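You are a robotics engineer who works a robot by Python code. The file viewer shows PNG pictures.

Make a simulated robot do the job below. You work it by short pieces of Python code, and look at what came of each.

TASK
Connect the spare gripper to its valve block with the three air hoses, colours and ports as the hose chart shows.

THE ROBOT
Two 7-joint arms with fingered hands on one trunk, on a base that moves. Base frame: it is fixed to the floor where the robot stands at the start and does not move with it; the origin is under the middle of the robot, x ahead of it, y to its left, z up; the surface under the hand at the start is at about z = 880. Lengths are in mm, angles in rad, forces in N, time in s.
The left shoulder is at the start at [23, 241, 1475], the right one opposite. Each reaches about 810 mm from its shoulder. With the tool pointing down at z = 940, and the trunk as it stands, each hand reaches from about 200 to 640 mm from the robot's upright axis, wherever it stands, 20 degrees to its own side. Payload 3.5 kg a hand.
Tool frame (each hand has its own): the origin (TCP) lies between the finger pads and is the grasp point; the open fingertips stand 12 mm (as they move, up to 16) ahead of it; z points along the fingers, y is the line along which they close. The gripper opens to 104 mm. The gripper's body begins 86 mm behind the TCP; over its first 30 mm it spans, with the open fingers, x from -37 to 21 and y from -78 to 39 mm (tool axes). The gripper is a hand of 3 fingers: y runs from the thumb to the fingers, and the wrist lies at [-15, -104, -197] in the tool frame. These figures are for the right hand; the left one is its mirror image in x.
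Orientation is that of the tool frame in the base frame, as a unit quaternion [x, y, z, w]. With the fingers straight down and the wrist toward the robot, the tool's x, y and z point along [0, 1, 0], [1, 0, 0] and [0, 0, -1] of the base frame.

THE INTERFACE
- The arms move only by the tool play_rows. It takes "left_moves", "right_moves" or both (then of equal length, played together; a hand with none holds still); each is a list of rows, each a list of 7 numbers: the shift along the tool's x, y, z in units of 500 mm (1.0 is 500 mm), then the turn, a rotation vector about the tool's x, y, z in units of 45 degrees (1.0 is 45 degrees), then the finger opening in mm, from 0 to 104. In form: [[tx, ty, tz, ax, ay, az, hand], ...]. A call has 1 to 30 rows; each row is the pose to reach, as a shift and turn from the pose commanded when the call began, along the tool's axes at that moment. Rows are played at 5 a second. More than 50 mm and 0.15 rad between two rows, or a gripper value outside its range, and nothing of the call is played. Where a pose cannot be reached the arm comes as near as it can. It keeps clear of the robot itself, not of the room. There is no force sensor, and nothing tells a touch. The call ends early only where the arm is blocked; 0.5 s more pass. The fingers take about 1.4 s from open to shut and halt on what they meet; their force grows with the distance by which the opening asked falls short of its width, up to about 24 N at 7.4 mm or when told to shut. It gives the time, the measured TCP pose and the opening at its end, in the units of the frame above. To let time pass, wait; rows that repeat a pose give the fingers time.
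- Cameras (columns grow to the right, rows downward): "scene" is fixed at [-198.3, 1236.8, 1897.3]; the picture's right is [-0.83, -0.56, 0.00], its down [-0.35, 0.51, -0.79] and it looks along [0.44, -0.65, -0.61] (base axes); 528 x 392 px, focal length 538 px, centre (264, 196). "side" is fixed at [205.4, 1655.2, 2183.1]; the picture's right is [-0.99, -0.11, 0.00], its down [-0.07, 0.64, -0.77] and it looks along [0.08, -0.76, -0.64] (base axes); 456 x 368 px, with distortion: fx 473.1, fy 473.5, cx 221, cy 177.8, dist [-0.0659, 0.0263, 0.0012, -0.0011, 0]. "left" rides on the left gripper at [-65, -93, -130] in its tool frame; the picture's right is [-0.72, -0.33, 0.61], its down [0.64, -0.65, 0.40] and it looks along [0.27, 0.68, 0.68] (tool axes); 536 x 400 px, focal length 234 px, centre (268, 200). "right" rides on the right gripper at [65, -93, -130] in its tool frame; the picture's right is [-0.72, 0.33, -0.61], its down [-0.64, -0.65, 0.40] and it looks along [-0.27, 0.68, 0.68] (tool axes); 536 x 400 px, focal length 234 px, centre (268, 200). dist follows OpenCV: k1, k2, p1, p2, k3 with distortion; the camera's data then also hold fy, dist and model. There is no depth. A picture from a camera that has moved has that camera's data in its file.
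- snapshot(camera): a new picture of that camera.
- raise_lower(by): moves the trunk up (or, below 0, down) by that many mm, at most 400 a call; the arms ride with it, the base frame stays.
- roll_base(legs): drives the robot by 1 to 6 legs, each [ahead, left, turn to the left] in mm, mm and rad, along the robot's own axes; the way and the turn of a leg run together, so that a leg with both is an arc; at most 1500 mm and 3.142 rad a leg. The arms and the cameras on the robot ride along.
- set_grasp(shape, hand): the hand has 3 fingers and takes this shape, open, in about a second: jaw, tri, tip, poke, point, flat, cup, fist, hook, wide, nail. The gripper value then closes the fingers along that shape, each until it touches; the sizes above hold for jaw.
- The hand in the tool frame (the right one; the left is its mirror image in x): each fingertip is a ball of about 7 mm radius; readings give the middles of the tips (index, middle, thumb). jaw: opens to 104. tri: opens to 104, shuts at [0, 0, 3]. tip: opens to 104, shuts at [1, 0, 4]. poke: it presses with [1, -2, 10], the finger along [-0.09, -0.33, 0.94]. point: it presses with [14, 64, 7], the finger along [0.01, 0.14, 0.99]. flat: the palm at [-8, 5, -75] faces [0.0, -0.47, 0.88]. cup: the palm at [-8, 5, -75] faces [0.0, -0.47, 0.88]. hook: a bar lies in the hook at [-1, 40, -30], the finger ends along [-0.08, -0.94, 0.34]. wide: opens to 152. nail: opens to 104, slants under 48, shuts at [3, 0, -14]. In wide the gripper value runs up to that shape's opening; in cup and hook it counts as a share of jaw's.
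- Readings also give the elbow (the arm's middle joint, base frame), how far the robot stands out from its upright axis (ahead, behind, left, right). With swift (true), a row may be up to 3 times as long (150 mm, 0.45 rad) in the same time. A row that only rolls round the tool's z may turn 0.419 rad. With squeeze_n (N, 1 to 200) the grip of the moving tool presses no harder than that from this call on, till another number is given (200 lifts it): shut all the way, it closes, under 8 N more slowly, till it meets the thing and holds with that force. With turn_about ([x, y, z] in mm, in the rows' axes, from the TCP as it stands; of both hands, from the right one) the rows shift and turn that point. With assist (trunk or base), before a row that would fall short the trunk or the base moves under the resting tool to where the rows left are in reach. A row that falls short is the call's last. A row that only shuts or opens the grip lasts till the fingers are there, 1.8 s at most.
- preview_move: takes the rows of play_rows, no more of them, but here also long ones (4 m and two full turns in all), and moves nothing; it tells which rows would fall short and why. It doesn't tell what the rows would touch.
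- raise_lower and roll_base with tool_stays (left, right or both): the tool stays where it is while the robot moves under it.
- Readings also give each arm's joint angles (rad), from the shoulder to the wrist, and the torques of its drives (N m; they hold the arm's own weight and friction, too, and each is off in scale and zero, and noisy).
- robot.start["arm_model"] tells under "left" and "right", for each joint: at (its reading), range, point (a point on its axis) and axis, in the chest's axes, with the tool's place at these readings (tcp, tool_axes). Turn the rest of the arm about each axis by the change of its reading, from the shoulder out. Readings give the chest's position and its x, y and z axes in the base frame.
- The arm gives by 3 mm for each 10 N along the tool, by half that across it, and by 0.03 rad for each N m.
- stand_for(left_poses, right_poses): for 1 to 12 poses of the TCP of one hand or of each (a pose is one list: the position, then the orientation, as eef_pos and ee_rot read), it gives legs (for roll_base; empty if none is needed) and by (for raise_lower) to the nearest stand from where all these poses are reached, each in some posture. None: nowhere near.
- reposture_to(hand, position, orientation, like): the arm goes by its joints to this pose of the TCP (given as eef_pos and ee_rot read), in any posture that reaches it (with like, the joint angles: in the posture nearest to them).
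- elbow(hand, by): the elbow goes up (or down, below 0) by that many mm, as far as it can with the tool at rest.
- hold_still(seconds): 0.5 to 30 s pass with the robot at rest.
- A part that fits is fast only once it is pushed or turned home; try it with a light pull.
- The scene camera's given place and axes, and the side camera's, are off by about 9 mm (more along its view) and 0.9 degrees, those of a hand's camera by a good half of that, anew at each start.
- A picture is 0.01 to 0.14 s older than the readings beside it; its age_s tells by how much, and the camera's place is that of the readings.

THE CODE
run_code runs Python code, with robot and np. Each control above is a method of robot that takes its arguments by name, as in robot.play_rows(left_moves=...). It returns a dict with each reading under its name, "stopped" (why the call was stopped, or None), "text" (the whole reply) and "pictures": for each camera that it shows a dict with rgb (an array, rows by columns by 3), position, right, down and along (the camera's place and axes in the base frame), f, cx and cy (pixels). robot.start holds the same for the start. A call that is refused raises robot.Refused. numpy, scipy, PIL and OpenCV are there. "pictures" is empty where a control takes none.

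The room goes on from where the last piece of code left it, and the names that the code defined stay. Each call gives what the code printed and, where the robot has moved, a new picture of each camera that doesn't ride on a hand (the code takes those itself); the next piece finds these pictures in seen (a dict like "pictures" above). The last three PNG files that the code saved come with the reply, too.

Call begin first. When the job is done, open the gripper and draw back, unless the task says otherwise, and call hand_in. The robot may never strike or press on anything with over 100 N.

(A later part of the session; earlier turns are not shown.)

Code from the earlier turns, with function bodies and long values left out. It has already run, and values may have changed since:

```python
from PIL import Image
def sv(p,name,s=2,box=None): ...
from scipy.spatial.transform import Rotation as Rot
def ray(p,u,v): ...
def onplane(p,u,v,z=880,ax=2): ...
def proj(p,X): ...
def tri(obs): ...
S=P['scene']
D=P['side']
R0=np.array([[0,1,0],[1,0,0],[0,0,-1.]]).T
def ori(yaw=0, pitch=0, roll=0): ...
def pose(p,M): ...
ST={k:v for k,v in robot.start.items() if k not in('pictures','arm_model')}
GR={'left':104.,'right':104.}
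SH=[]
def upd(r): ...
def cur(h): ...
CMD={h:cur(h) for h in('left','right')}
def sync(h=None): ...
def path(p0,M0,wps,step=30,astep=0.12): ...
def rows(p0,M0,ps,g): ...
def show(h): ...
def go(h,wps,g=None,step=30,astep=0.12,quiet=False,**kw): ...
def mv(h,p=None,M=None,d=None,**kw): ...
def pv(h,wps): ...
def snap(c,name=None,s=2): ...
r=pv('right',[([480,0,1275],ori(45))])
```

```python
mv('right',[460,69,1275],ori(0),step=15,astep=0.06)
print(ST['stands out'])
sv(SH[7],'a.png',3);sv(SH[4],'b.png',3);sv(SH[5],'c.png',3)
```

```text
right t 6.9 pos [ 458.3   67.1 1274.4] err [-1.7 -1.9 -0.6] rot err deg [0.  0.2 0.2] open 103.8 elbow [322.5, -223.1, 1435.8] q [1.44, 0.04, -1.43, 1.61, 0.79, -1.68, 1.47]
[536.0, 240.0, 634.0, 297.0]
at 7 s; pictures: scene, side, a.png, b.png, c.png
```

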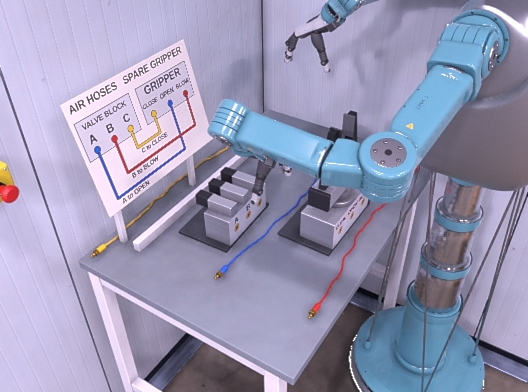

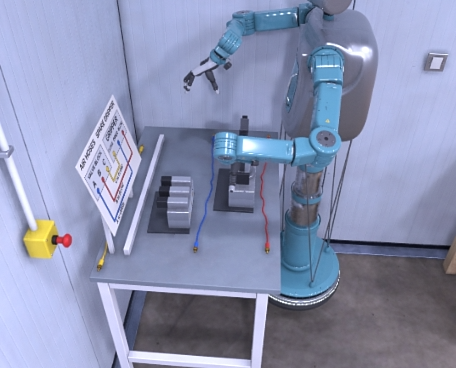

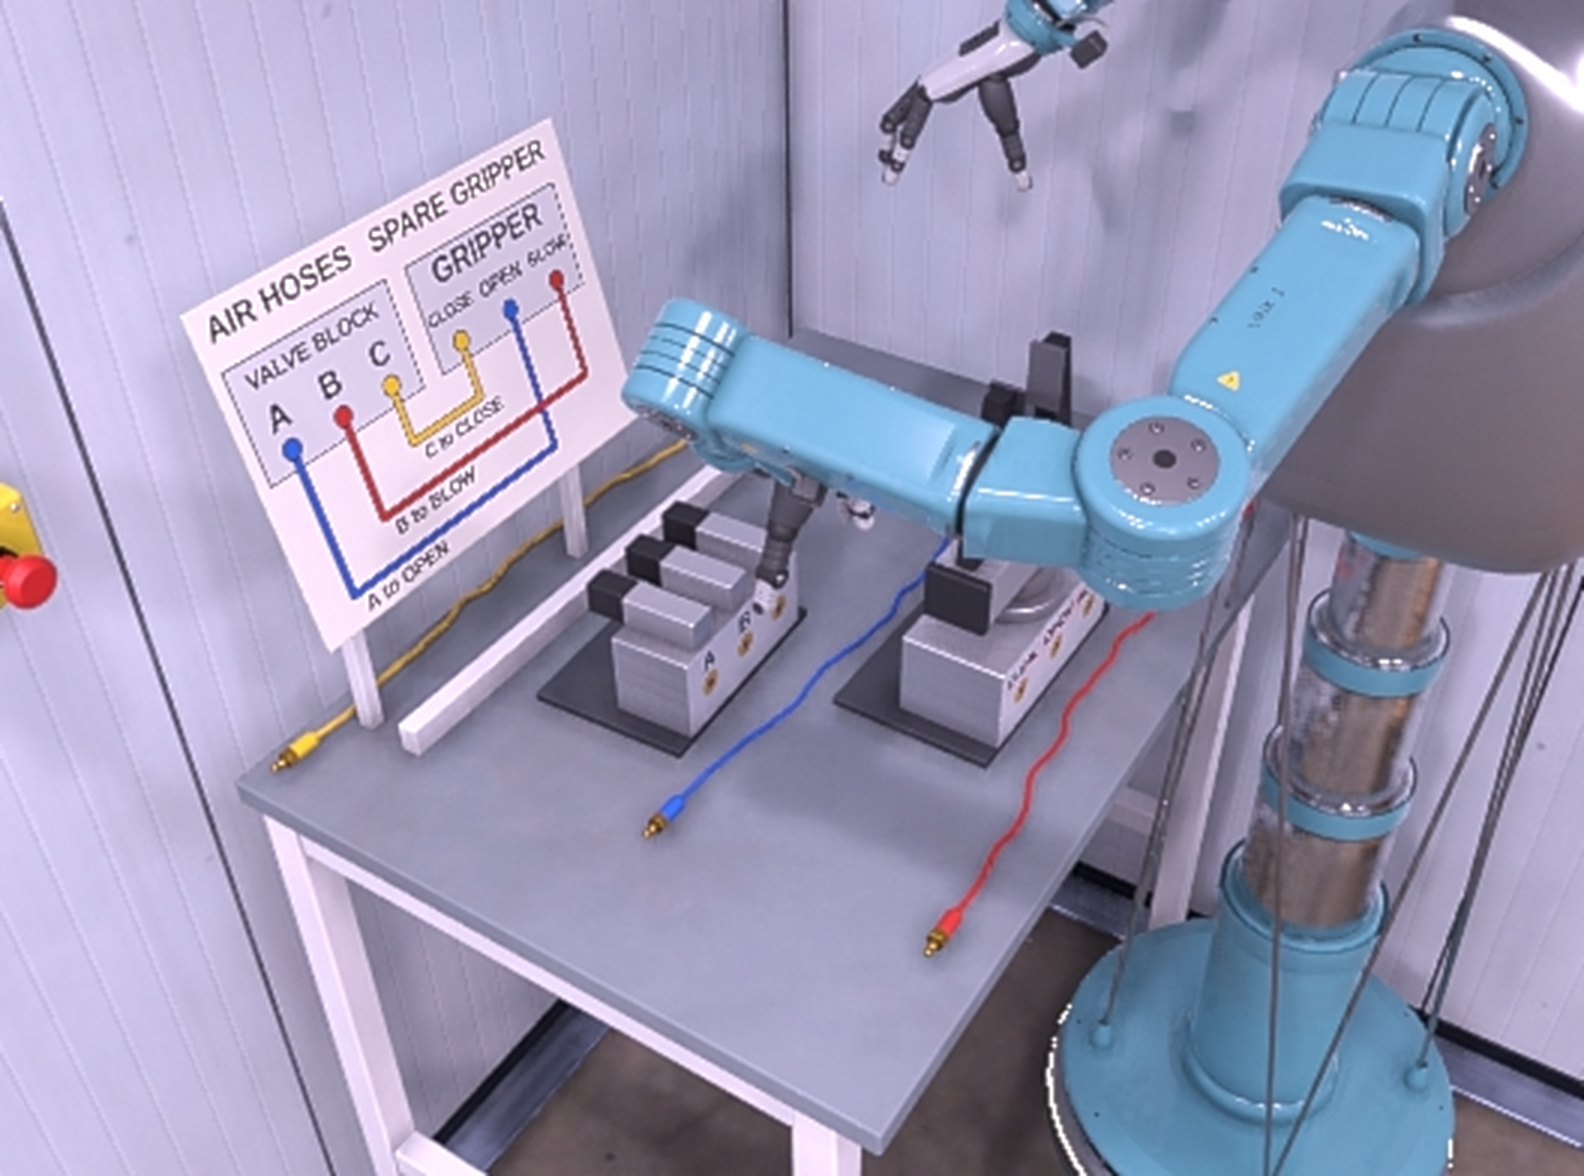

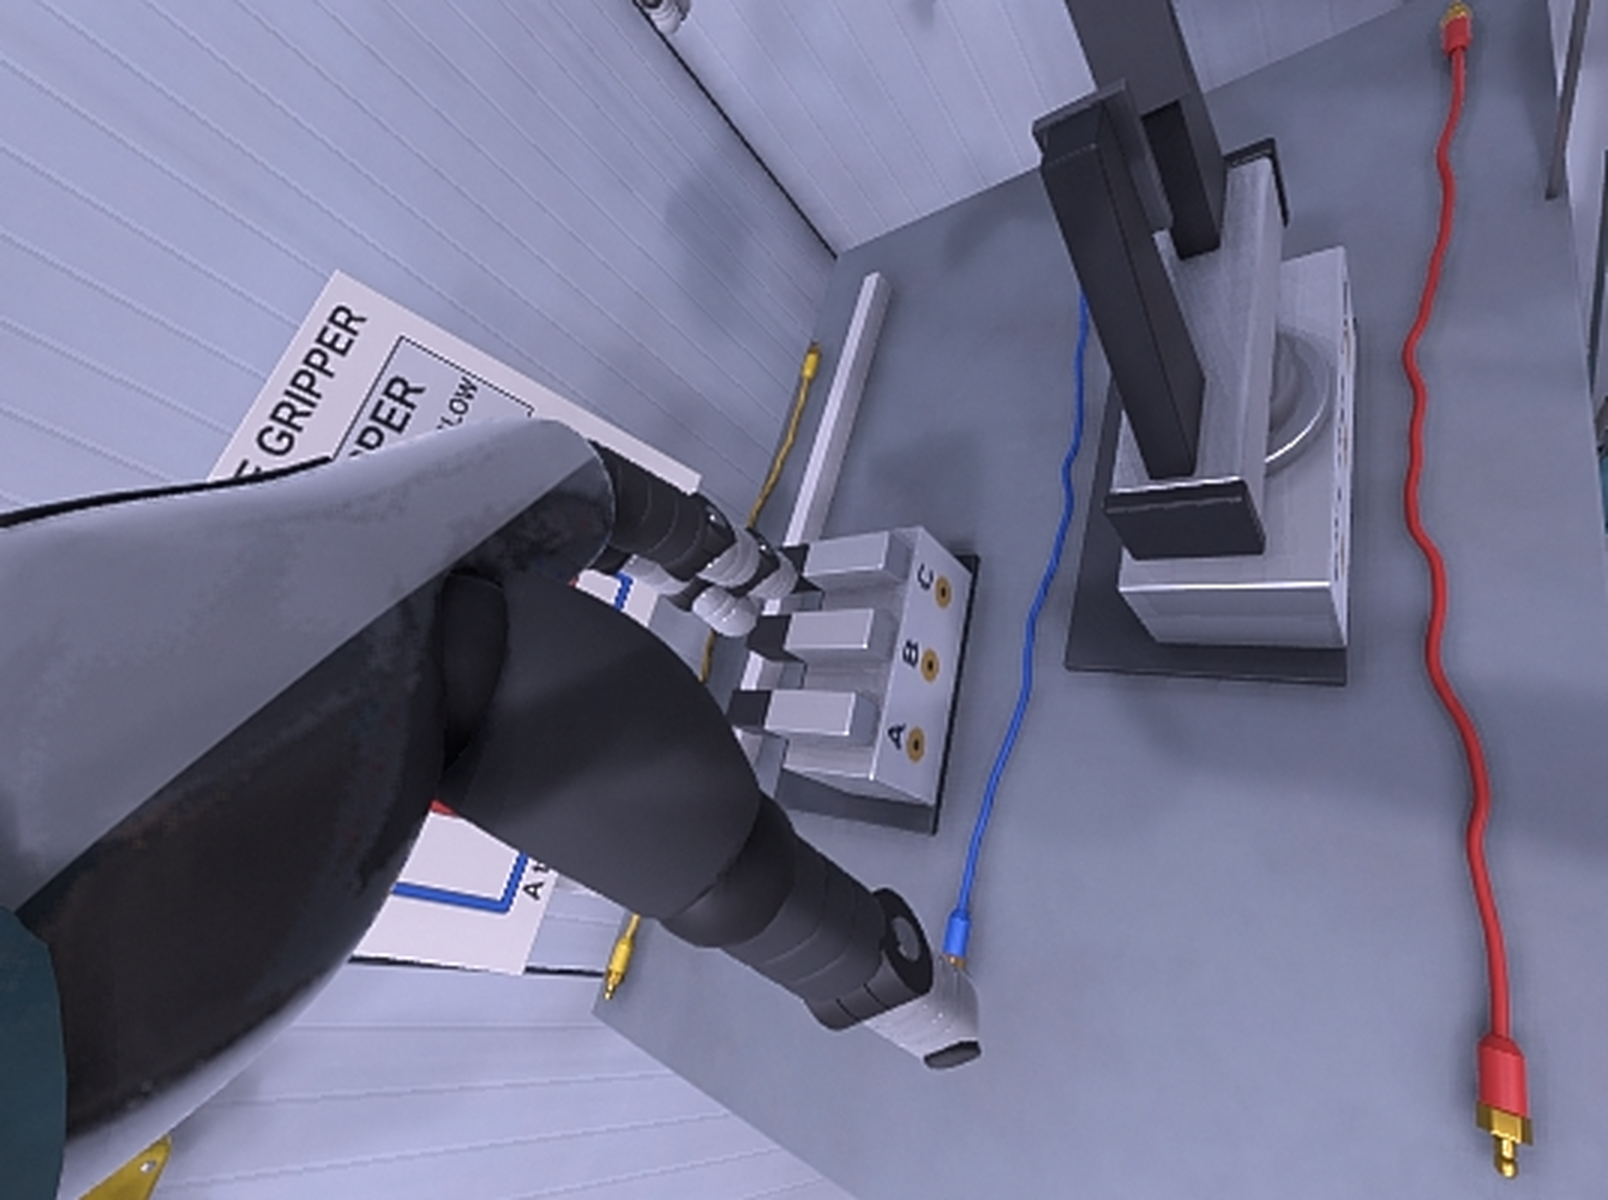

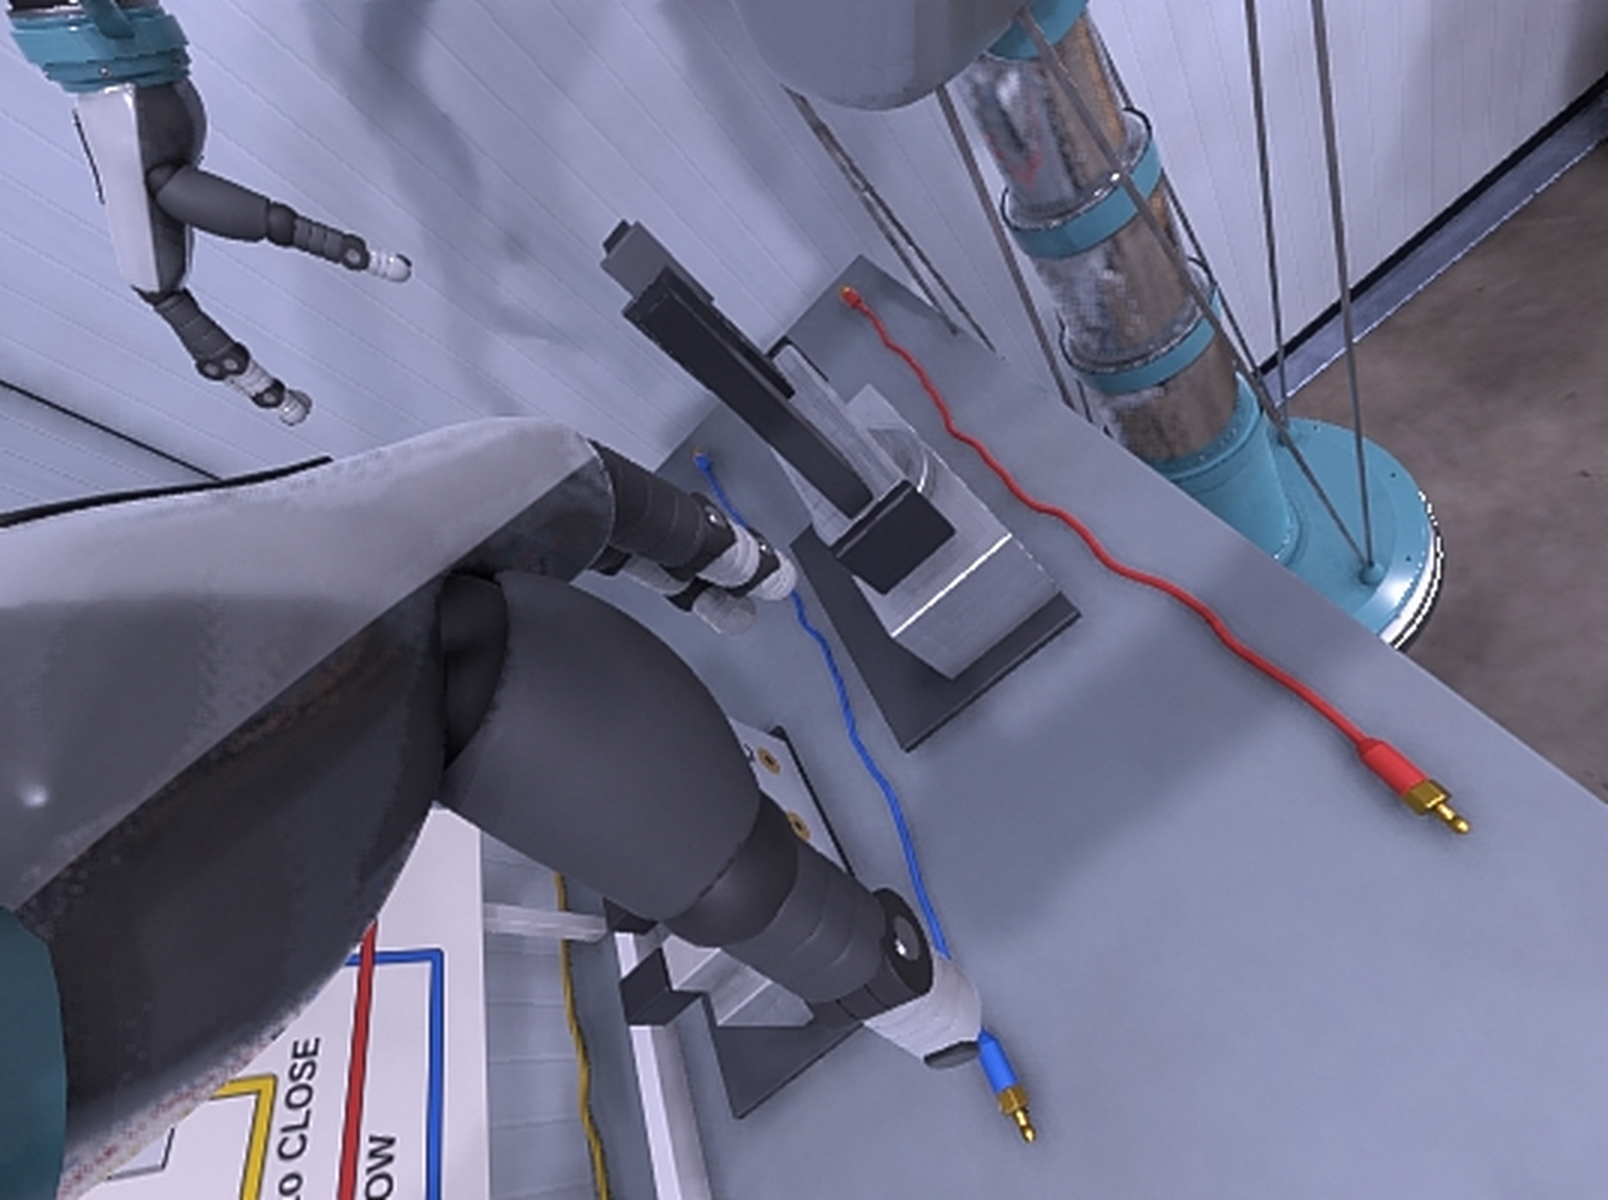

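```python
AM=robot.start['arm_model']
def fkc(h,q):
    m=AM[h];Rm=np.eye(3);t=np.zeros(3);pts=[]
    for i in range(7):
        a=np.array(m['axis'][i]);a=a/np.linalg.norm(a);c=np.array(m['point'][i])
        pts.append(Rm@c+t)
        Ri=Rot.from_rotvec(a*(q[i]-m['at'][i])).as_matrix()
        t=t+Rm@(c-Ri@c);Rm=Rm@Ri
    return Rm@np.array(m['tcp'])+t,Rm@np.array(m['tool_axes']).T,np.array(pts)
def chest(): return np.array(ST['chest position']),np.array(ST['chest axes']).T
def fk(h,q,ch=None):
    c,C=ch or chest();p,M,pts=fkc(h,q);return c+C@p,C@M,pts@C.T+c
for h in('left','right'):
    p,M,pts=fk(h,ST[h+'_joint angles']);print(p-cur(h)[0],np.degrees(Rot.from_matrix(M@cur(h)[1].T).as_rotvec()),pts[3],ST[h+'_elbow'])
mv('left',[330,520,1130],ori(-30));snap('left','a.png',3)
mv('left',[400,480,1150],ori(10));snap('left','b.png',3)
mv('left',[230,420,1080],ori(-25));snap('left','c.png',3)
```

```text
[-0.9  0.6  1.3] [0. 0. 0.] [  41.6  526.6 1377.3] [43.3, 528.6, 1376.5]
[0.4 0.5 0.8] [-0.1  0.1 -0. ] [ 322.8 -223.  1437.7] [322.5, -223.1, 1435.8]
left t 9.0 pos [ 329.1  518.6 1130.9] err [-0.9 -1.4  0.9] rot err deg [-0.2  0.1  0.1] open 103.3 elbow [-14.8, 494.5, 1318.4] q [-0.39, 0.95, 0.55, 1.65, 1.48, -1.21, -0.82]
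shot 9 left
left t 10.8 pos [ 399.4  478.6 1151.8] err [-0.6 -1.4  1.8] rot err deg [ 0.2  0.1 -0. ] open 103.3 elbow [22.1, 483.0, 1292.0] q [-0.15, 0.91, 0.27, 1.92, 0.77, -1.21, 0.3]
shot 10 left
left t 12.6 pos [ 229.3  420.1 1081.6] err [-0.7  0.1  1.6] rot err deg [ 0.  -0.   0.3] open 103.8 elbow [-133.3, 447.1, 1322.4] q [-0.89, 0.7, 0.62, 2.14, 1.24, -0.92, -0.58]
shot 11 left
at 13 s; pictures: scene, side, a.png, b.png, c.png
```

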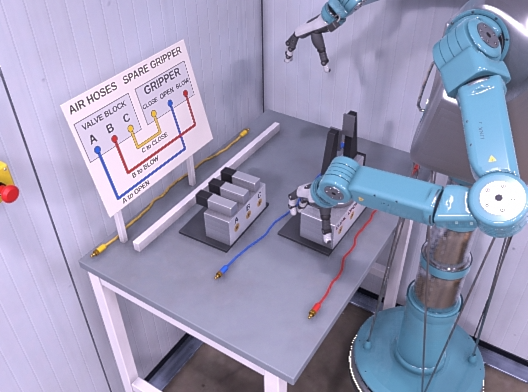

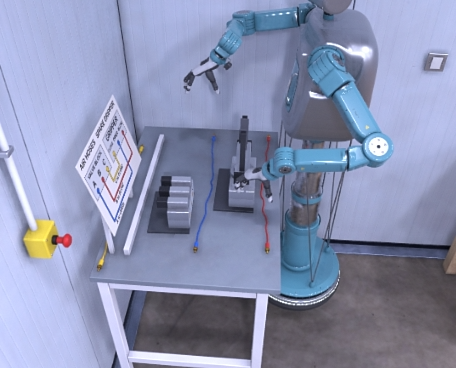

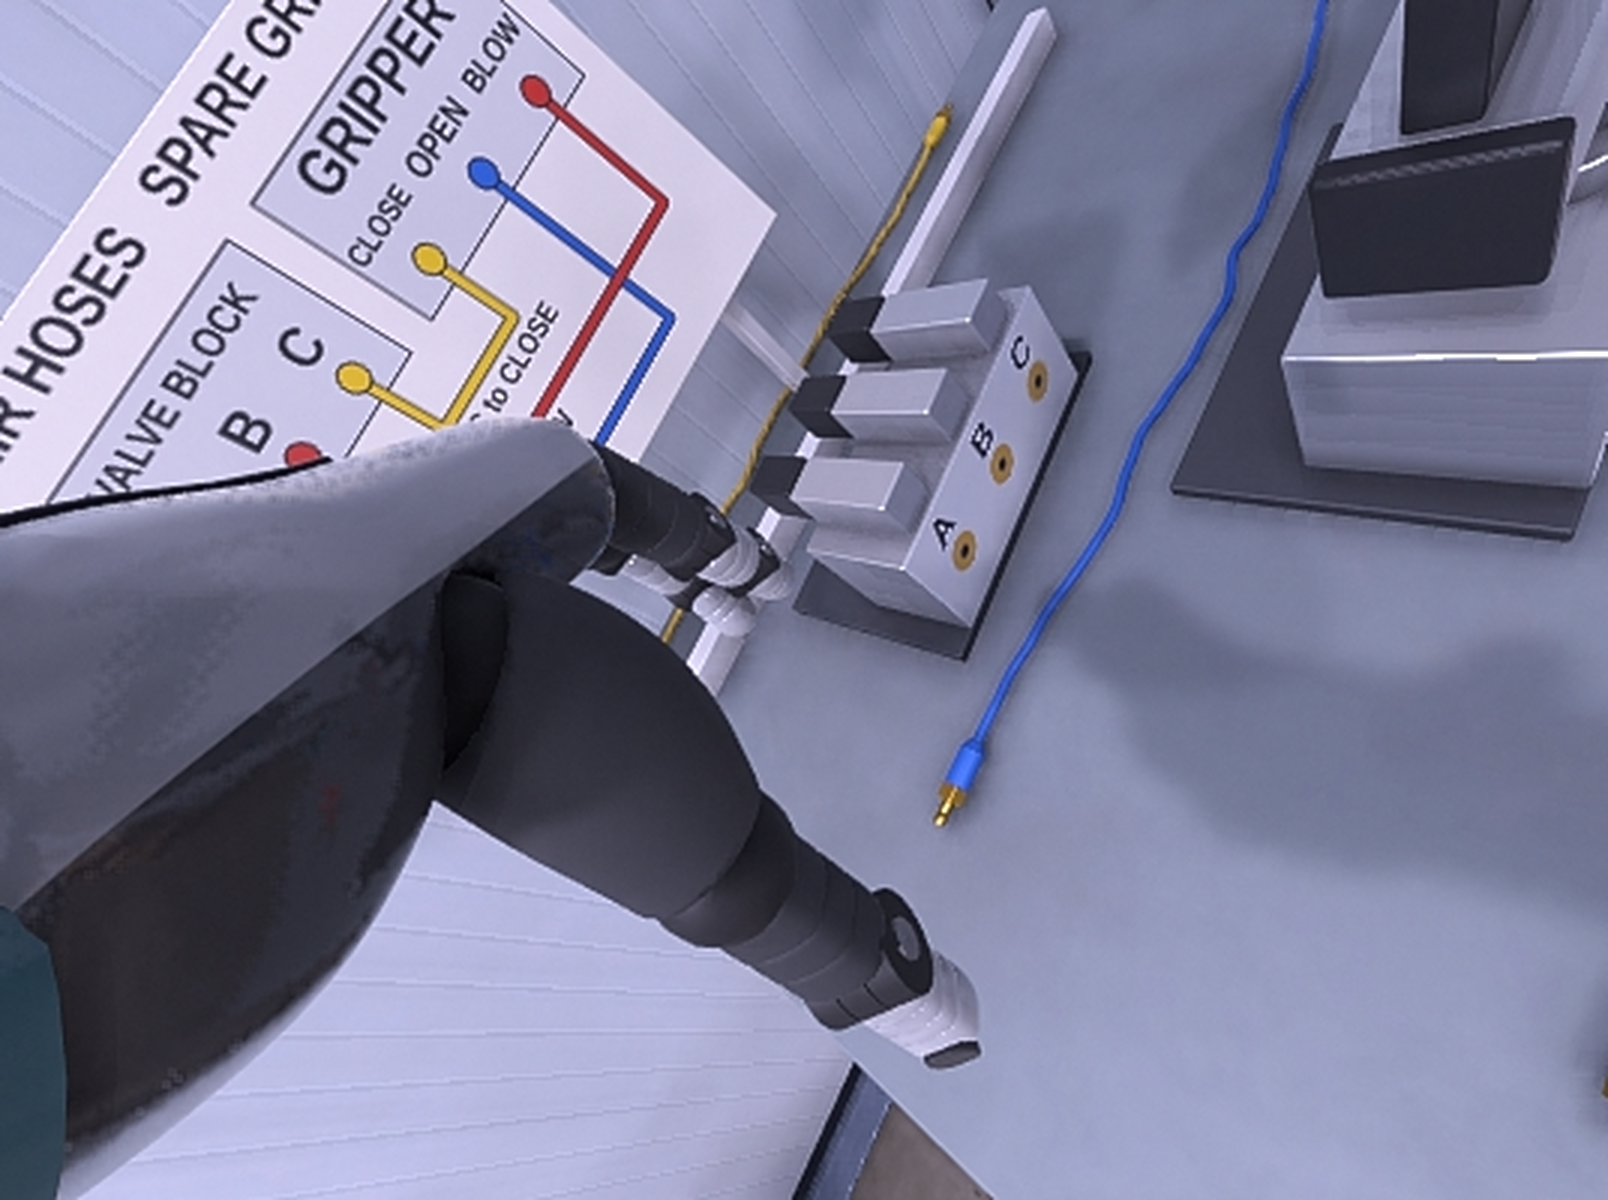

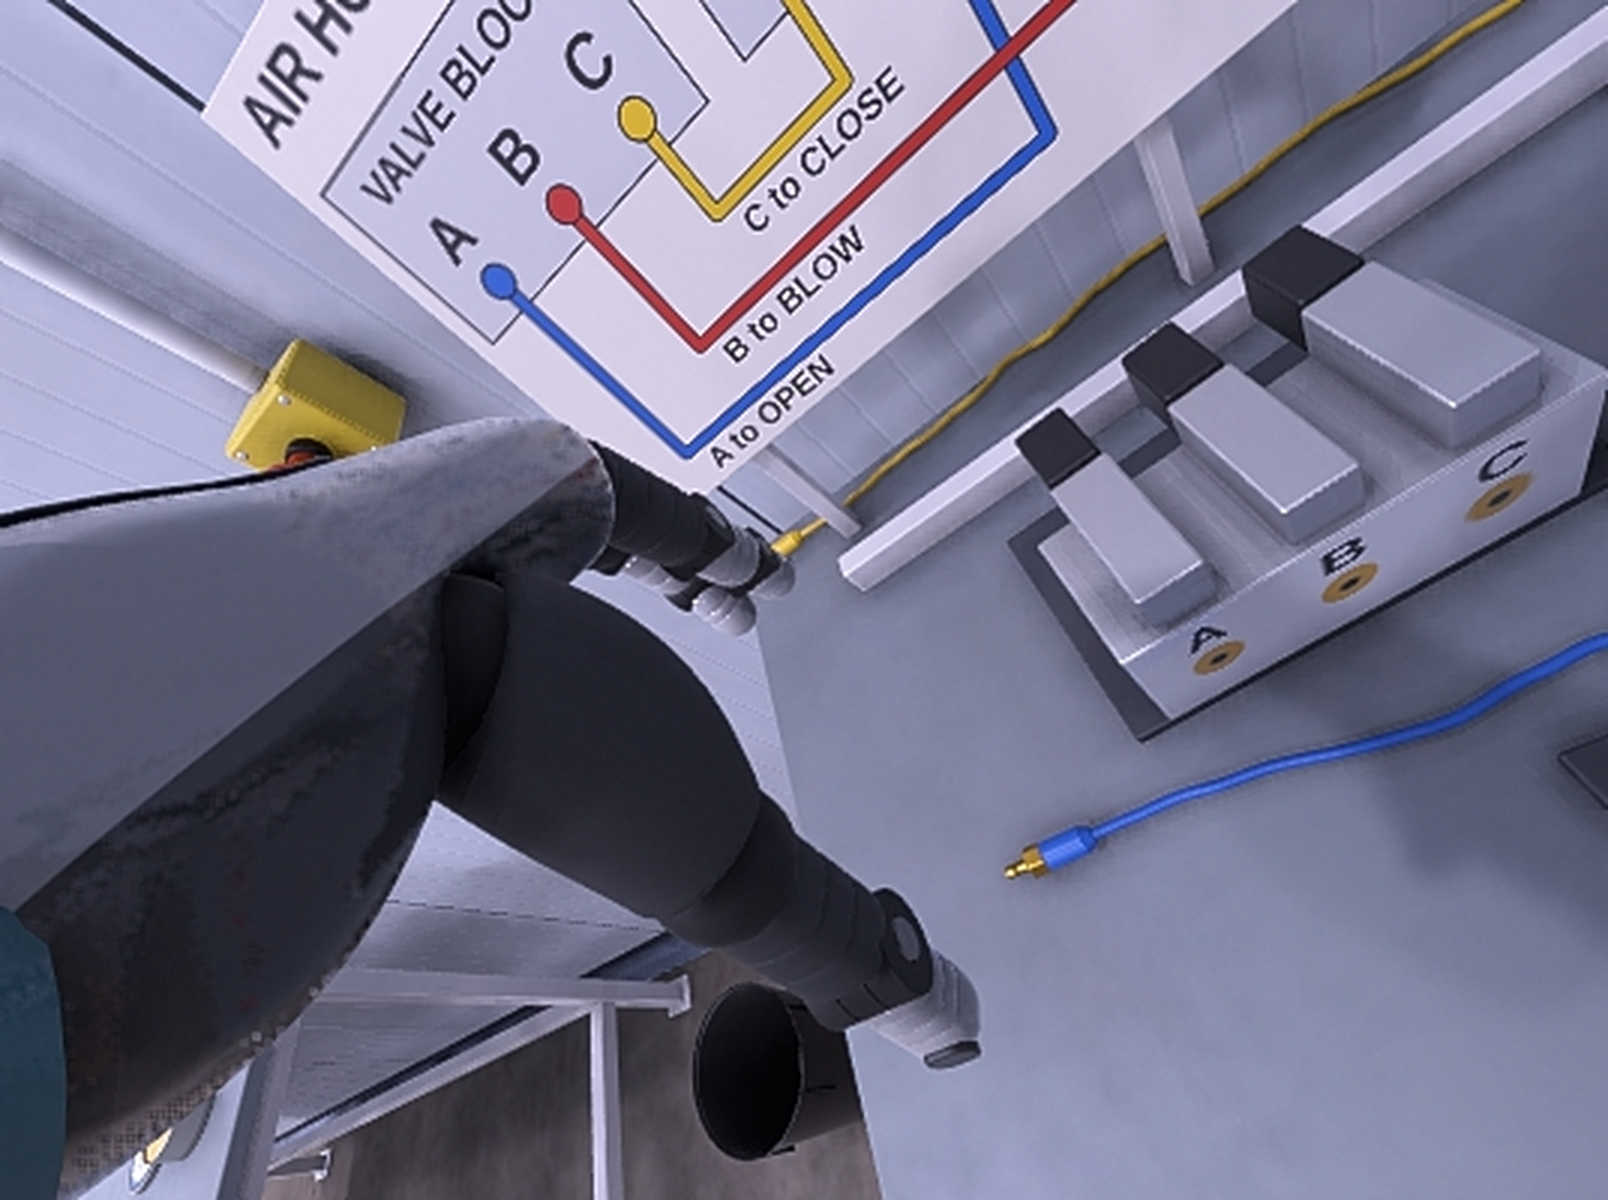

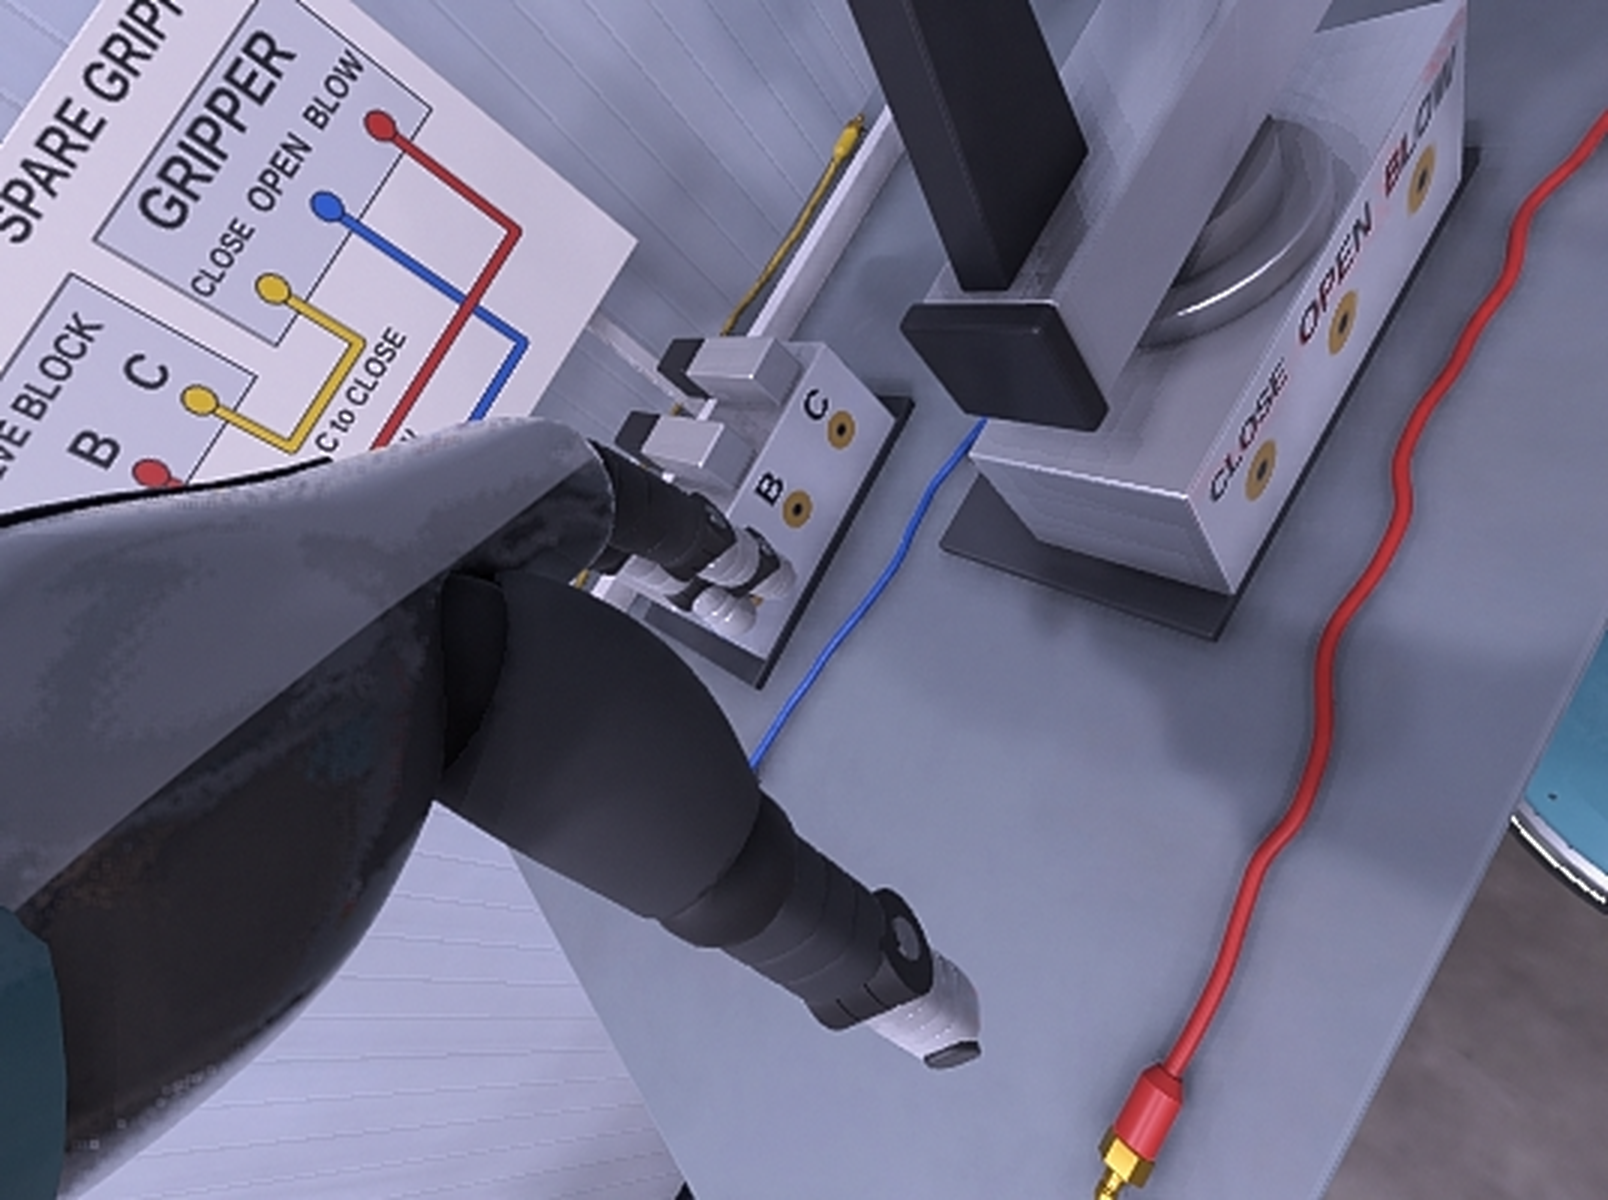

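```python
from scipy.optimize import least_squares
OBS=[]
def add(i,s,off=(0,0),**k):
    for n,(u,v) in k.items(): OBS.append((i,n,off[0]+u/s,off[1]+v/s))
add(0,3,A=(710,682),B=(745,644),C=(779,607),CL=(1021,690),OP=(1056,646),BL=(1088,604),dA=(293,449),dB=(343,416),dC=(391,385),dCL=(461,341),dOP=(510,309),dBL=(556,280),cTL=(182,315),cTR=(551,119),cBL=(330,652),cBR=(639,414),v1=(539,696),v2=(680,756),g1=(836,702),g2=(988,766),t1=(240,786),yLt=(275,768),bLt=(646,835),rLt=(927,954),post1=(370,727),post2=(576,557),railL=(414,753),t2=(880,1138),estop=(33,582))
add(1,4,(60,60),cTL=(62,430),cTR=(212,139),cBL=(218,703),cBR=(326,398),dA=(153,523),dB=(173,477),dC=(191,437),dCL=(217,377),dOP=(235,330),dBL=(251,290),v1=(350,691),v2=(518,695),g1=(613,603),g2=(774,610),t1=(120,868),t2=(882,918),t3=(340,266),yLt=(155,841),bLt=(540,769),rLt=(830,772),post1=(207,774),estop=(27,722))
add(2,2,A=(629,451),B=(676,410),C=(723,368),dC=(338,235),dCL=(390,171),dOP=(433,119),dBL=(478,62),cTL=(127,252),cBR=(626,162),v2=(615,495),v3=(780,350),g1=(761,473),g2=(920,649),yRt=(833,50))
add(3,2,C=(76,433),dOP=(338,22),dBL=(409,95),cBR=(362,287),v3=(148,487),v4=(263,369),yRt=(518,455),bRt=(493,747),g4=(239,683))
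add(4,3,A=(915,745),B=(930,665),C=(943,592),cTR=(337,270),cBL=(523,974),v2=(936,833),v3=(979,556),g1=(1065,668),g2=(1346,685),rLt=(1508,1177),yLt=(609,998),t1=(592,1012),t3=(838,256))
add(5,3,C=(769,760),B=(797,826),g1=(908,751),g2=(1081,617),rLt=(1470,831),bLt=(1031,1141),v1=(740,1117),t4=(862,255))
add(6,2,A=(104,234),B=(143,287),C=(181,343),dCL=(455,40),dOP=(490,98),dBL=(528,156),cBR=(444,304),cTR=(684,95),v3=(210,409),v4=(343,357),g4=(193,613),yRt=(540,520),t3=(598,627),yLt=(259,78))
add(9,3,A=(964,551),B=(1002,464),C=(1038,381),dC=(353,379),dCL=(429,259),dOP=(484,173),dBL=(535,91),cBR=(776,214),v2=(966,660),v3=(1093,352),v1=(793,609),g1=(1171,492),g2=(1571,541),bLt=(938,827))
add(10,3,A=(1218,658),B=(1350,583),C=(1498,497),dA=(498,282),dB=(563,204),dC=(637,119),cTL=(200,115),v2=(1143,742),v1=(1007,542),bLt=(1005,875),post2=(1193,286),railL=(865,591))
add(11,3,B=(797,510),C=(841,429),CL=(1261,470),OP=(1343,321),BL=(1421,179),dC=(200,400),dCL=(273,289),dOP=(326,207),dBL=(380,126),cBR=(638,241),v2=(761,690),v3=(914,399),g1=(940,548),g2=(1217,641),g3=(1480,149))
CAL={c:np.zeros(6) for c in('scene','side','left','right')}
def cc(p,x=None):
    x=CAL[p['cam']] if x is None else x
    B=np.stack([p['right'],p['down'],p['along']],1)
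    U,_,Vt=np.linalg.svd(B);B=U@Vt
    B2=B@Rot.from_rotvec(x[3:]/1000).as_matrix()
    q=dict(p);q['position']=p['position']+B@x[:3];q['right'],q['down'],q['along']=B2.T
    return q
def BA(OBS,verbose=True):
    names=sorted({o[1] for o in OBS if sum(1 for k in OBS if k[1]==o[1])>1})
    ob=[o for o in OBS if o[1] in names];ids=sorted({o[0] for o in ob})
    cams=list(CAL)
    X0=[tri([(cc(SH[i]),u,v) for i,n,u,v in ob if n==m])[0] for m in names]
    x0=np.concatenate([CAL[c] for c in cams]+[np.zeros(6*len(ids))]+X0)
    k0=24+6*len(ids)
    def res(x):
        C={i:cc(SH[i],x[6*cams.index(SH[i]['cam']):][:6]+x[24+6*j:][:6]) for j,i in enumerate(ids)}
        X=x[k0:].reshape(-1,3)
        r=[(proj(C[i],X[names.index(n)])-(u,v))/0.5 for i,n,u,v in ob]
        pr=x[:24]/np.array([6,6,9,12,12,12]*2+[4,4,4,7,7,7]*2)
        pr2=x[24:k0]/np.tile([.5,.5,.5,1.5,1.5,1.5],len(ids))
        return np.concatenate(r+[pr,pr2])
    s=least_squares(res,x0,loss='soft_l1',f_scale=2)
    for j,c in enumerate(cams): CAL[c]=s.x[6*j:6*j+6]
    LM=dict(zip(names,s.x[k0:].reshape(-1,3)))
    r=s.fun[:2*len(ob)].reshape(-1,2)*.5
    cov=np.linalg.inv(s.jac.T@s.jac);sd=np.sqrt(np.diag(cov))
    print('rms',np.sqrt((r**2).mean()),[(o[0],o[1],e.round(1)) for o,e in zip(ob,r) if np.linalg.norm(e)>1.5])
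    for j,c in enumerate(cams):print(c,CAL[c],sd[6*j:6*j+6])
    if verbose:
        for j,n in enumerate(names): print(n,LM[n],sd[k0+3*j:k0+3*j+3])
    return LM
LM=BA(OBS)
```

```text
rms 0.4786877804209156 [(1, 't3', array([0.5, 1.5])), (4, 't3', array([ 5.4, -0.3])), (6, 't3', array([ 2.5, -0.9]))]
scene [  6.2  -2.6   4.7 -16.1  -7.    9.3] [4.7 4.1 3.8 3.2 3.6 3.3]
side [-0.8 -4.4  2.6 -1.4 -5.6  0.3] [4.9 4.7 5.  3.1 3.2 3.5]
left [-2.  -1.3  4.1 -1.5 -2.1 -6.1] [2.1 1.6 2.  2.6 2.4 2.6]
right [-2.  -0.6 -0.4  0.6  3.5 -9.3] [2.4 2.3 2.4 3.7 3.7 3.3]
A [469.8 393.9 932. ] [1.1 0.9 3.4]
B [474.3 333.9 932.2] [1.1 0.9 3.3]
BL [243.7  99.7 922.9] [ 9.9 24.6 23.4]
C [478.4 274.5 932.6] [1.1 1.  3.3]
CL [237.5 247.3 928.5] [2.3 3.2 5.8]
OP [240.9 172.8 924.7] [3.8 7.4 9.2]
bLt [428.7 542.6 892.8] [1.  0.9 3.5]
cBL [ 681.2  623.5 1032.8] [1.9 1.5 3.4]
cBR [ 693.2  205.8 1033.5] [1.9 1.5 3.4]
cTL [ 753.1  626.6 1323.6] [1.9 1.9 3. ]
cTR [ 764.3  207.3 1322.4] [2.3 1.9 3.1]
dA [ 720.2  584.7 1195.7] [1.8 1.7 3.1]
dB [ 722.1  529.2 1196. ] [1.9 1.6 3.1]
dBL [ 730.4  260.  1195.6] [2.  1.5 3.1]
dC [ 724.4  474.2 1195.3] [1.9 1.5 3. ]
dCL [ 726.5  388.8 1195.4] [1.8 1.5 3.1]
dOP [ 727.7  324.5 1195.6] [1.9 1.5 3.1]
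estop [ 743.8  801.9 1197.5] [3.1 2.6 3.9]
g1 [393.4 312.5 886. ] [1.2 1.1 3.6]
g2 [234.6 307.6 883. ] [1.  1.1 3.5]
g4 [396.5  55.  895.3] [1.7 1.7 8. ]
post1 [732.4 567.2 876. ] [3.7 3.6 5.8]
post2 [733.4 273.5 881.4] [4.  2.4 5.2]
rLt [171.1 517.9 891.7] [0.9 1.  3.6]
railL [666.1 574.2 882. ] [2.6 1.8 4.2]
t1 [774.4 683.9 880. ] [2.4 1.9 4.1]
t2 [120.6 669.2 883.9] [2.  4.  6.9]
t3 [ 811.3 -280.7  847.6] [5.3 6.3 6.7]
v1 [623.  459.6 888.7] [1.9 1.3 3.8]
v2 [466.5 446.4 884. ] [1.2 0.9 3.5]
v3 [483.8 219.4 887.5] [1.3 1.2 3.5]
v4 [638.  232.2 889.7] [ 5.8  3.1 10.7]
yLt [747.6 661.5 893.2] [2.  1.7 3.8]
yRt [778.3 -84.9 885.7] [4.4 3.2 5.3]
at 13 s; pictures: none, as the robot has not moved
```

```python
from PIL import ImageDraw
def T(*o,s=3):
    X,e=tri([(cc(SH[i]),u/s,v/s) for i,u,v in o]);return X,e
# room corner from vertical line bearings
A_=[];b_=[]
for i,u,v in [(0,787/3,5/3),(0,790/3,330/3),(4,660/3,35/3),(4,830/3,248/3),(6,300,313.5),(6,415,302.5),(5,2/3,382/3),(5,215/3,476/3),(1,60+268/4,60+20/4),(1,60+312/4,60+335/4)]:
    o,d=ray(cc(SH[i]),u,v);n=np.array([-d[1],d[0]]);n/=np.linalg.norm(n);A_.append(n);b_.append(n@o[:2])
c_=np.linalg.lstsq(np.array(A_),np.array(b_),rcond=None)[0];print('corner',c_,np.array(A_)@c_-b_)
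print('t4',onplane(cc(SH[5]),862/3,255/3,882),'t3',onplane(cc(SH[4]),846/3,251/3,882),onplane(cc(SH[0]),805/3,329/3,882))
print('gbody top FL',T((0,1006,675),(11,1187,496),(5,1010,537),(4,1331,583)))
print('gbody top BL',T((0,902,636),(11,970,457),(5,892,637),(4,1118,588),(9,1281,357)))
print('gbody top FR',T((0,1111,545),(5,868,383),(4,1342,247)))
print('gbody bot FL',T((0,999,746),(11,1229,594),(4,1347,647)))
print('cap top F',T((0,991,581),(11,1055,303),(5,908,480),(4,1243,478),(9,1572,117)))
print('cap top B',T((0,926,563),(11,905,308),(5,830,548),(4,1105,492),(9,1311,172)))
print('finger top L',T((4,1033,126),(5,622,312),(7,983,388)),T((4,1124,78),(5,668,265)))
print('finger top R',T((5,625,220),(7,1062,333)))
print('vbody top FL',T((0,688,662),(9,904,570),(10,1121,662),(4,872,778)))
print('vbody top FR',T((9,1030,287),(11,824,343),(4,921,527),(10,1603,372)))
print('valve A top FL',T((9,886,508),(10,1138,603),(4,850,733)))
print('valve C top FR',T((9,987,279),(10,1539,349),(11,772,338)))
print('rail R',onplane(cc(SH[4]),873/3,273/3,905),onplane(cc(SH[9]),1040/3,9/3,905), 'rail L top',T((10,838,570),(0,400,727)))
print('bin',onplane(cc(SH[10]),750/3,1070/3,300),'leg',onplane(cc(SH[10]),680/3,995/3,0),onplane(cc(SH[10]),325/3,1165/3,0))
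for n,(u,v) in dict(tip=(1470,831),hexf=(1438,804),hexb=(1417,790),slb=(1370,752),cone=(1360,742),w1=(1384,742),w2=(1362,766)).items(): print(n,onplane(cc(SH[5]),u/3,v/3,891.5))
print('redR',onplane(cc(SH[4]),1456/3,35/3,891.5),onplane(cc(SH[5]),853/3,299/3,891.5),'blueR',onplane(cc(SH[3]),466/2,730/2,891.5))
im=Image.fromarray(SH[1]['rgb']).resize((456*3,368*3),Image.LANCZOS);d=ImageDraw.Draw(im)
for z in(1000,1100,1200,1300):
  for x in(0,100,200):
    u,v=proj(cc(SH[1]),[x,0,z])*3;d.ellipse([u-3,v-3,u+3,v+3],fill='red');d.text((u+4,v),f'{x},{z}',fill='yellow')
im.crop((600,0,1300,800)).save('a.png')
im=Image.fromarray(SH[5]['rgb']).resize((536*3,400*3),Image.LANCZOS);d=ImageDraw.Draw(im)
for z in(900,1000,1050,1100,1150,1200):
  for x in(0,50,100,150,200):
    u,v=proj(cc(SH[5]),[x,0,z])*3;d.ellipse([u-3,v-3,u+3,v+3],fill='red');d.text((u+4,v),f'{x},{z}',fill='yellow')
im.crop((500,0,1400,600)).save('b.png')
```

```text
corner [ 879.9 -330.6] [ 1.  -0.9 -1.   0.8  0.5  1.5 -2.3 -1.4  1.1  1. ]
t4 [ 150.8 -257.3  882. ] t3 [ 787.8 -245.6  882. ] [ 798.8 -245.1  882. ]
gbody top FL (array([235.3, 287.8, 976.1]), array([1.7, 0.8, 2.7, 1.8]))
gbody top BL (array([333.9, 290.8, 975.5]), array([1.6, 0.9, 1.1, 1.3, 0.9]))
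gbody top FR (array([240.5,  70.5, 975.2]), array([0.9, 0.8, 1.1]))
gbody bot FL (array([233.7, 290.7, 898.4]), array([1. , 1.9, 0.9]))
cap top F (array([ 258.2,  279.3, 1062.2]), array([2. , 0.9, 2.7, 1.6, 0.3]))
cap top B (array([ 316.4,  282.4, 1062.1]), array([3.4, 1.5, 1.3, 3.8, 1.2]))
finger top L (array([ 299.5,  234.1, 1215.7]), array([4.9, 1.2, 4. ])) (array([ 274.1,  206.6, 1204.8]), array([0.7, 0.7]))
finger top R (array([ 283.1,  130.6, 1214. ]), array([4., 4.]))
vbody top FL (array([465.1, 427.8, 980.5]), array([2.5, 2.2, 0.8, 1.4]))
vbody top FR (array([481.5, 241.5, 976.2]), array([0.3, 0.3, 1.2, 1.4]))
valve A top FL (array([ 472. ,  407.1, 1005.6]), array([0.1, 1.7, 1.8]))
valve C top FR (array([ 485. ,  261.9, 1006.5]), array([0.1, 0.2, 0.2]))
rail R [ 697.6 -151.7  905. ] [ 699.9 -155.6  905. ] rail L top (array([672.5, 577.5, 913.2]), array([3.1, 3.1]))
bin [ 466.7 1264.8  300. ] leg [ 696.4 1711.7    0. ] [ 643.  3322.3    0. ]
tip [171.2 518.3 891.5]
hexf [171.9 503.7 891.5]
hexb [173.6 494.8 891.5]
slb [175.3 471.3 891.5]
cone [175.1 465.2 891.5]
w1 [167.5 470.7 891.5]
w2 [182.7 474.6 891.5]
redR [ 192.6 -190.5  891.5] [ 194.6 -184.1  891.5] blueR [ 451.1 -167.8  891.5]
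at 13 s; pictures: a.png, b.png
```

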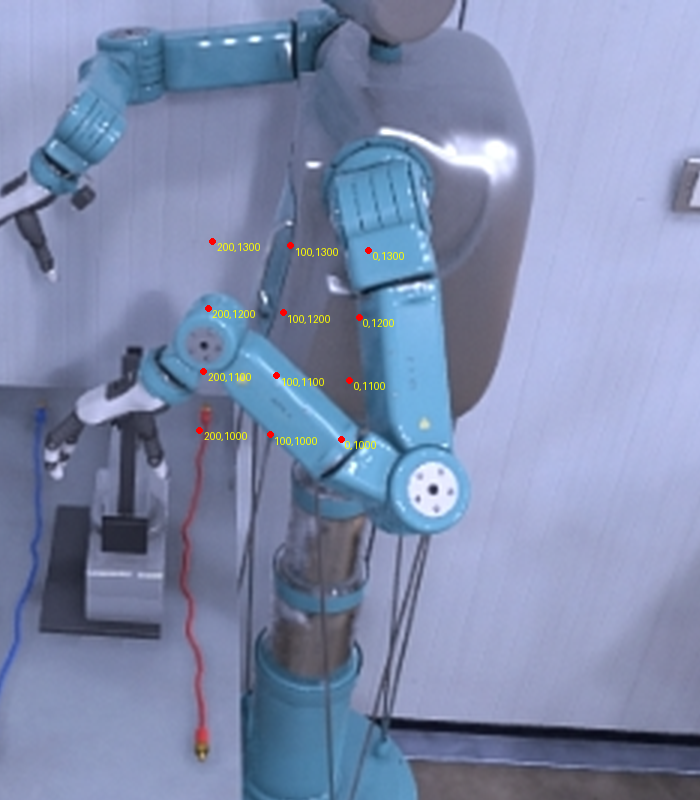

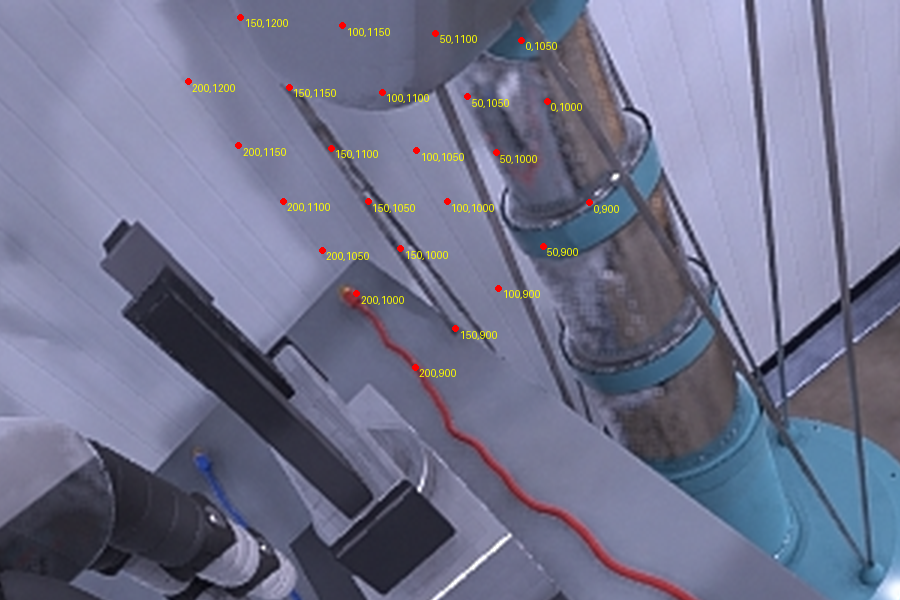

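```python
BOX={ # name:(lo,hi)
'table':([122,-257,700],[800,685,883]),
'wallR':([-2000,-900,0],[2000,-342,3000]),
'wallB':([852,-2000,0],[1500,3000,3000]),
'gbody':([235,68,880],[338,291,977]),
'grail':([256,70,977],[320,285,1063]),
'gfing':([268,110,1063],[308,250,1218]),
'vbody':([472,240,880],[560,432,980]),
'valves':([479,258,980],[600,412,1008]),
'rail':([660,-158,880],[708,580,913]),
'chart1':([680,204,1030],[720,627,1130]),
'chart2':([703,204,1130],[745,627,1230]),
'chart3':([728,204,1230],[770,627,1326]),
'post1':([718,556,880],[742,578,1200]),
'estop':([735,750,1140],[860,860,1260]),
'bin':([330,1120,0],[610,1410,350]),
}
def seg(a,b,r,n=6): return [(np.array(a)+(np.array(b)-np.array(a))*t,r) for t in np.linspace(0,1,n)]
def spheres(h,q,ch=None,g=None):
    p,M,pts=fk(h,q,ch);s=1 if h=='right' else -1
    g=GR[h] if g is None else g
    t=lambda x,y,z:p+M@np.array([s*x,y,z])
    out={'upper':seg(pts[1],pts[3],52),'fore':seg(pts[3],pts[5],46),'wrist':seg(pts[5],pts[6],44,2)+seg(pts[6],t(-12,-70,-150),36,3),
     'palm':seg(t(-8,-50,-120),t(-5,10,-90),28,4),'cam':[(t(65,-93,-130),24)],
     'thumb':seg(t(0,-g/2-8,2),t(-5,-45-g/12,-80),10,5),
     'fing':seg(t(6,g/2+7,3),t(10,30+g/4,-55),9,4)+seg(t(-11,g/2+7,3),t(-15,30+g/4,-55),9,4)}
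    return out
def clear(h,q,ch=None,skip=(),g=None):
    res=[]
    for part,ss in spheres(h,q,ch,g).items():
        C=np.array([a for a,_ in ss]);r=np.array([b for _,b in ss])
        for n,(lo,hi) in BOX.items():
            if n in skip or (part,n) in skip: continue
            d=np.linalg.norm(np.maximum(np.maximum(np.array(lo)-C,C-np.array(hi)),0),axis=1)-r
            res.append((round(float(d.min())),part,n))
    return sorted(res)
def ikstep(h,q,p,M,ch=None,it=30):
    q=np.array(q,float);rg=np.array(AM[h]['range'])
    def err(q):
        a,B,_=fk(h,q,ch);return np.r_[(p-a)/300,Rot.from_matrix(M@B.T).as_rotvec()]
    for _ in range(it):
        e=err(q)
        if np.linalg.norm(e)<1e-3:break
        J=np.stack([(e-err(q+1e-4*np.eye(7)[i]))/1e-4 for i in range(7)],1)
        free=np.ones(7)
        for _2 in range(3):
            Jf=J*free;dq=Jf.T@np.linalg.solve(Jf@Jf.T+1e-4*np.eye(6),e)
            bad=((q+dq>rg[:,1])|(q+dq<rg[:,0]))&(free>0)&((np.abs(q-rg[:,0])<1e-3)|(np.abs(q-rg[:,1])<1e-3))
            if not bad.any():break
            free[bad]=0
        dq*=min(1,0.3/np.abs(dq).max());q=np.clip(q+dq,rg[:,0],rg[:,1])
    return q,np.linalg.norm(err(q))
def sim(h,wps,q=None,ch=None,start=None,g=None,skip=()):
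    q=ST[h+'_joint angles'] if q is None else q;best={};em=0
    for p,M in path(*(start or CMD[h]),wps,25,0.1):
        q,e=ikstep(h,q,p,M,ch);em=max(em,e)
        for d,a,b in clear(h,q,ch,skip,g): best[a,b]=min(best.get((a,b),1e9),d)
    print('sim',h,'ikerr',round(em,3),'q',q.round(2).tolist(),'elbow',fk(h,q,ch)[2][3],sorted((d,)+k for k,d in best.items())[:5]);return q
def now():
    for h in('left','right'):print(h,cur(h)[0],'elbow',ST[h+'_elbow'],clear(h,ST[h+'_joint angles'])[:3])
    print('base',ST['robot x, y, heading'],'chest',ST['chest position'],'out',ST['stands out'])
now()
mv('right',d=[0,0,40])
mv('left',[300,430,1200],ori(-20))
r=upd(robot.roll_base(legs=[[-120,0,0],[0,250,0]]));sync();now()
```

```text
left [ 229.3  420.1 1081.6] elbow [-133.3, 447.1, 1322.4] [(96, 'fing', 'grail'), (127, 'fing', 'gfing'), (132, 'fing', 'gbody')]
right [ 458.2   66.7 1274.3] elbow [321.2, -226.0, 1437.6] [(49, 'upper', 'wallR'), (72, 'fore', 'wallR'), (105, 'thumb', 'gfing')]
base [2.2, -2.8, 0.0] chest [3.7, -0.2, 1476.0] out [535.0, 240.0, 535.0, 298.0]
right t 13.5 pos [ 459.5   68.1 1314.7] err [-0.5 -0.9 -0.3] rot err deg [0.  0.  0.3] open 103.8 elbow [321.9, -219.4, 1457.5] q [1.5, 0.03, -1.36, 1.61, 0.84, -1.73, 1.44]
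left t 14.9 pos [ 298.9  429.6 1200. ] err [-1.1 -0.4  0. ] rot err deg [0.2 0.4 0.2] open 103.8 elbow [-67.5, 499.3, 1348.5] q [-0.74, 0.96, 0.8, 2.21, 1.3, -1.16, -0.18]
left [ 178.9  682.2 1200.4] elbow [-190.8, 752.5, 1346.7] [(304, 'fing', 'table'), (305, 'thumb', 'table'), (378, 'palm', 'table')]
right [ 338.   318.9 1314.7] elbow [204.8, 30.0, 1456.4] [(106, 'thumb', 'gfing'), (133, 'fing', 'gfing'), (173, 'palm', 'gfing')]
base [-119.5, 250.6, -0.004] chest [-117.2, 251.0, 1475.8] out [535.0, 240.0, 569.0, 297.0]
at 18 s; pictures: scene, side
```

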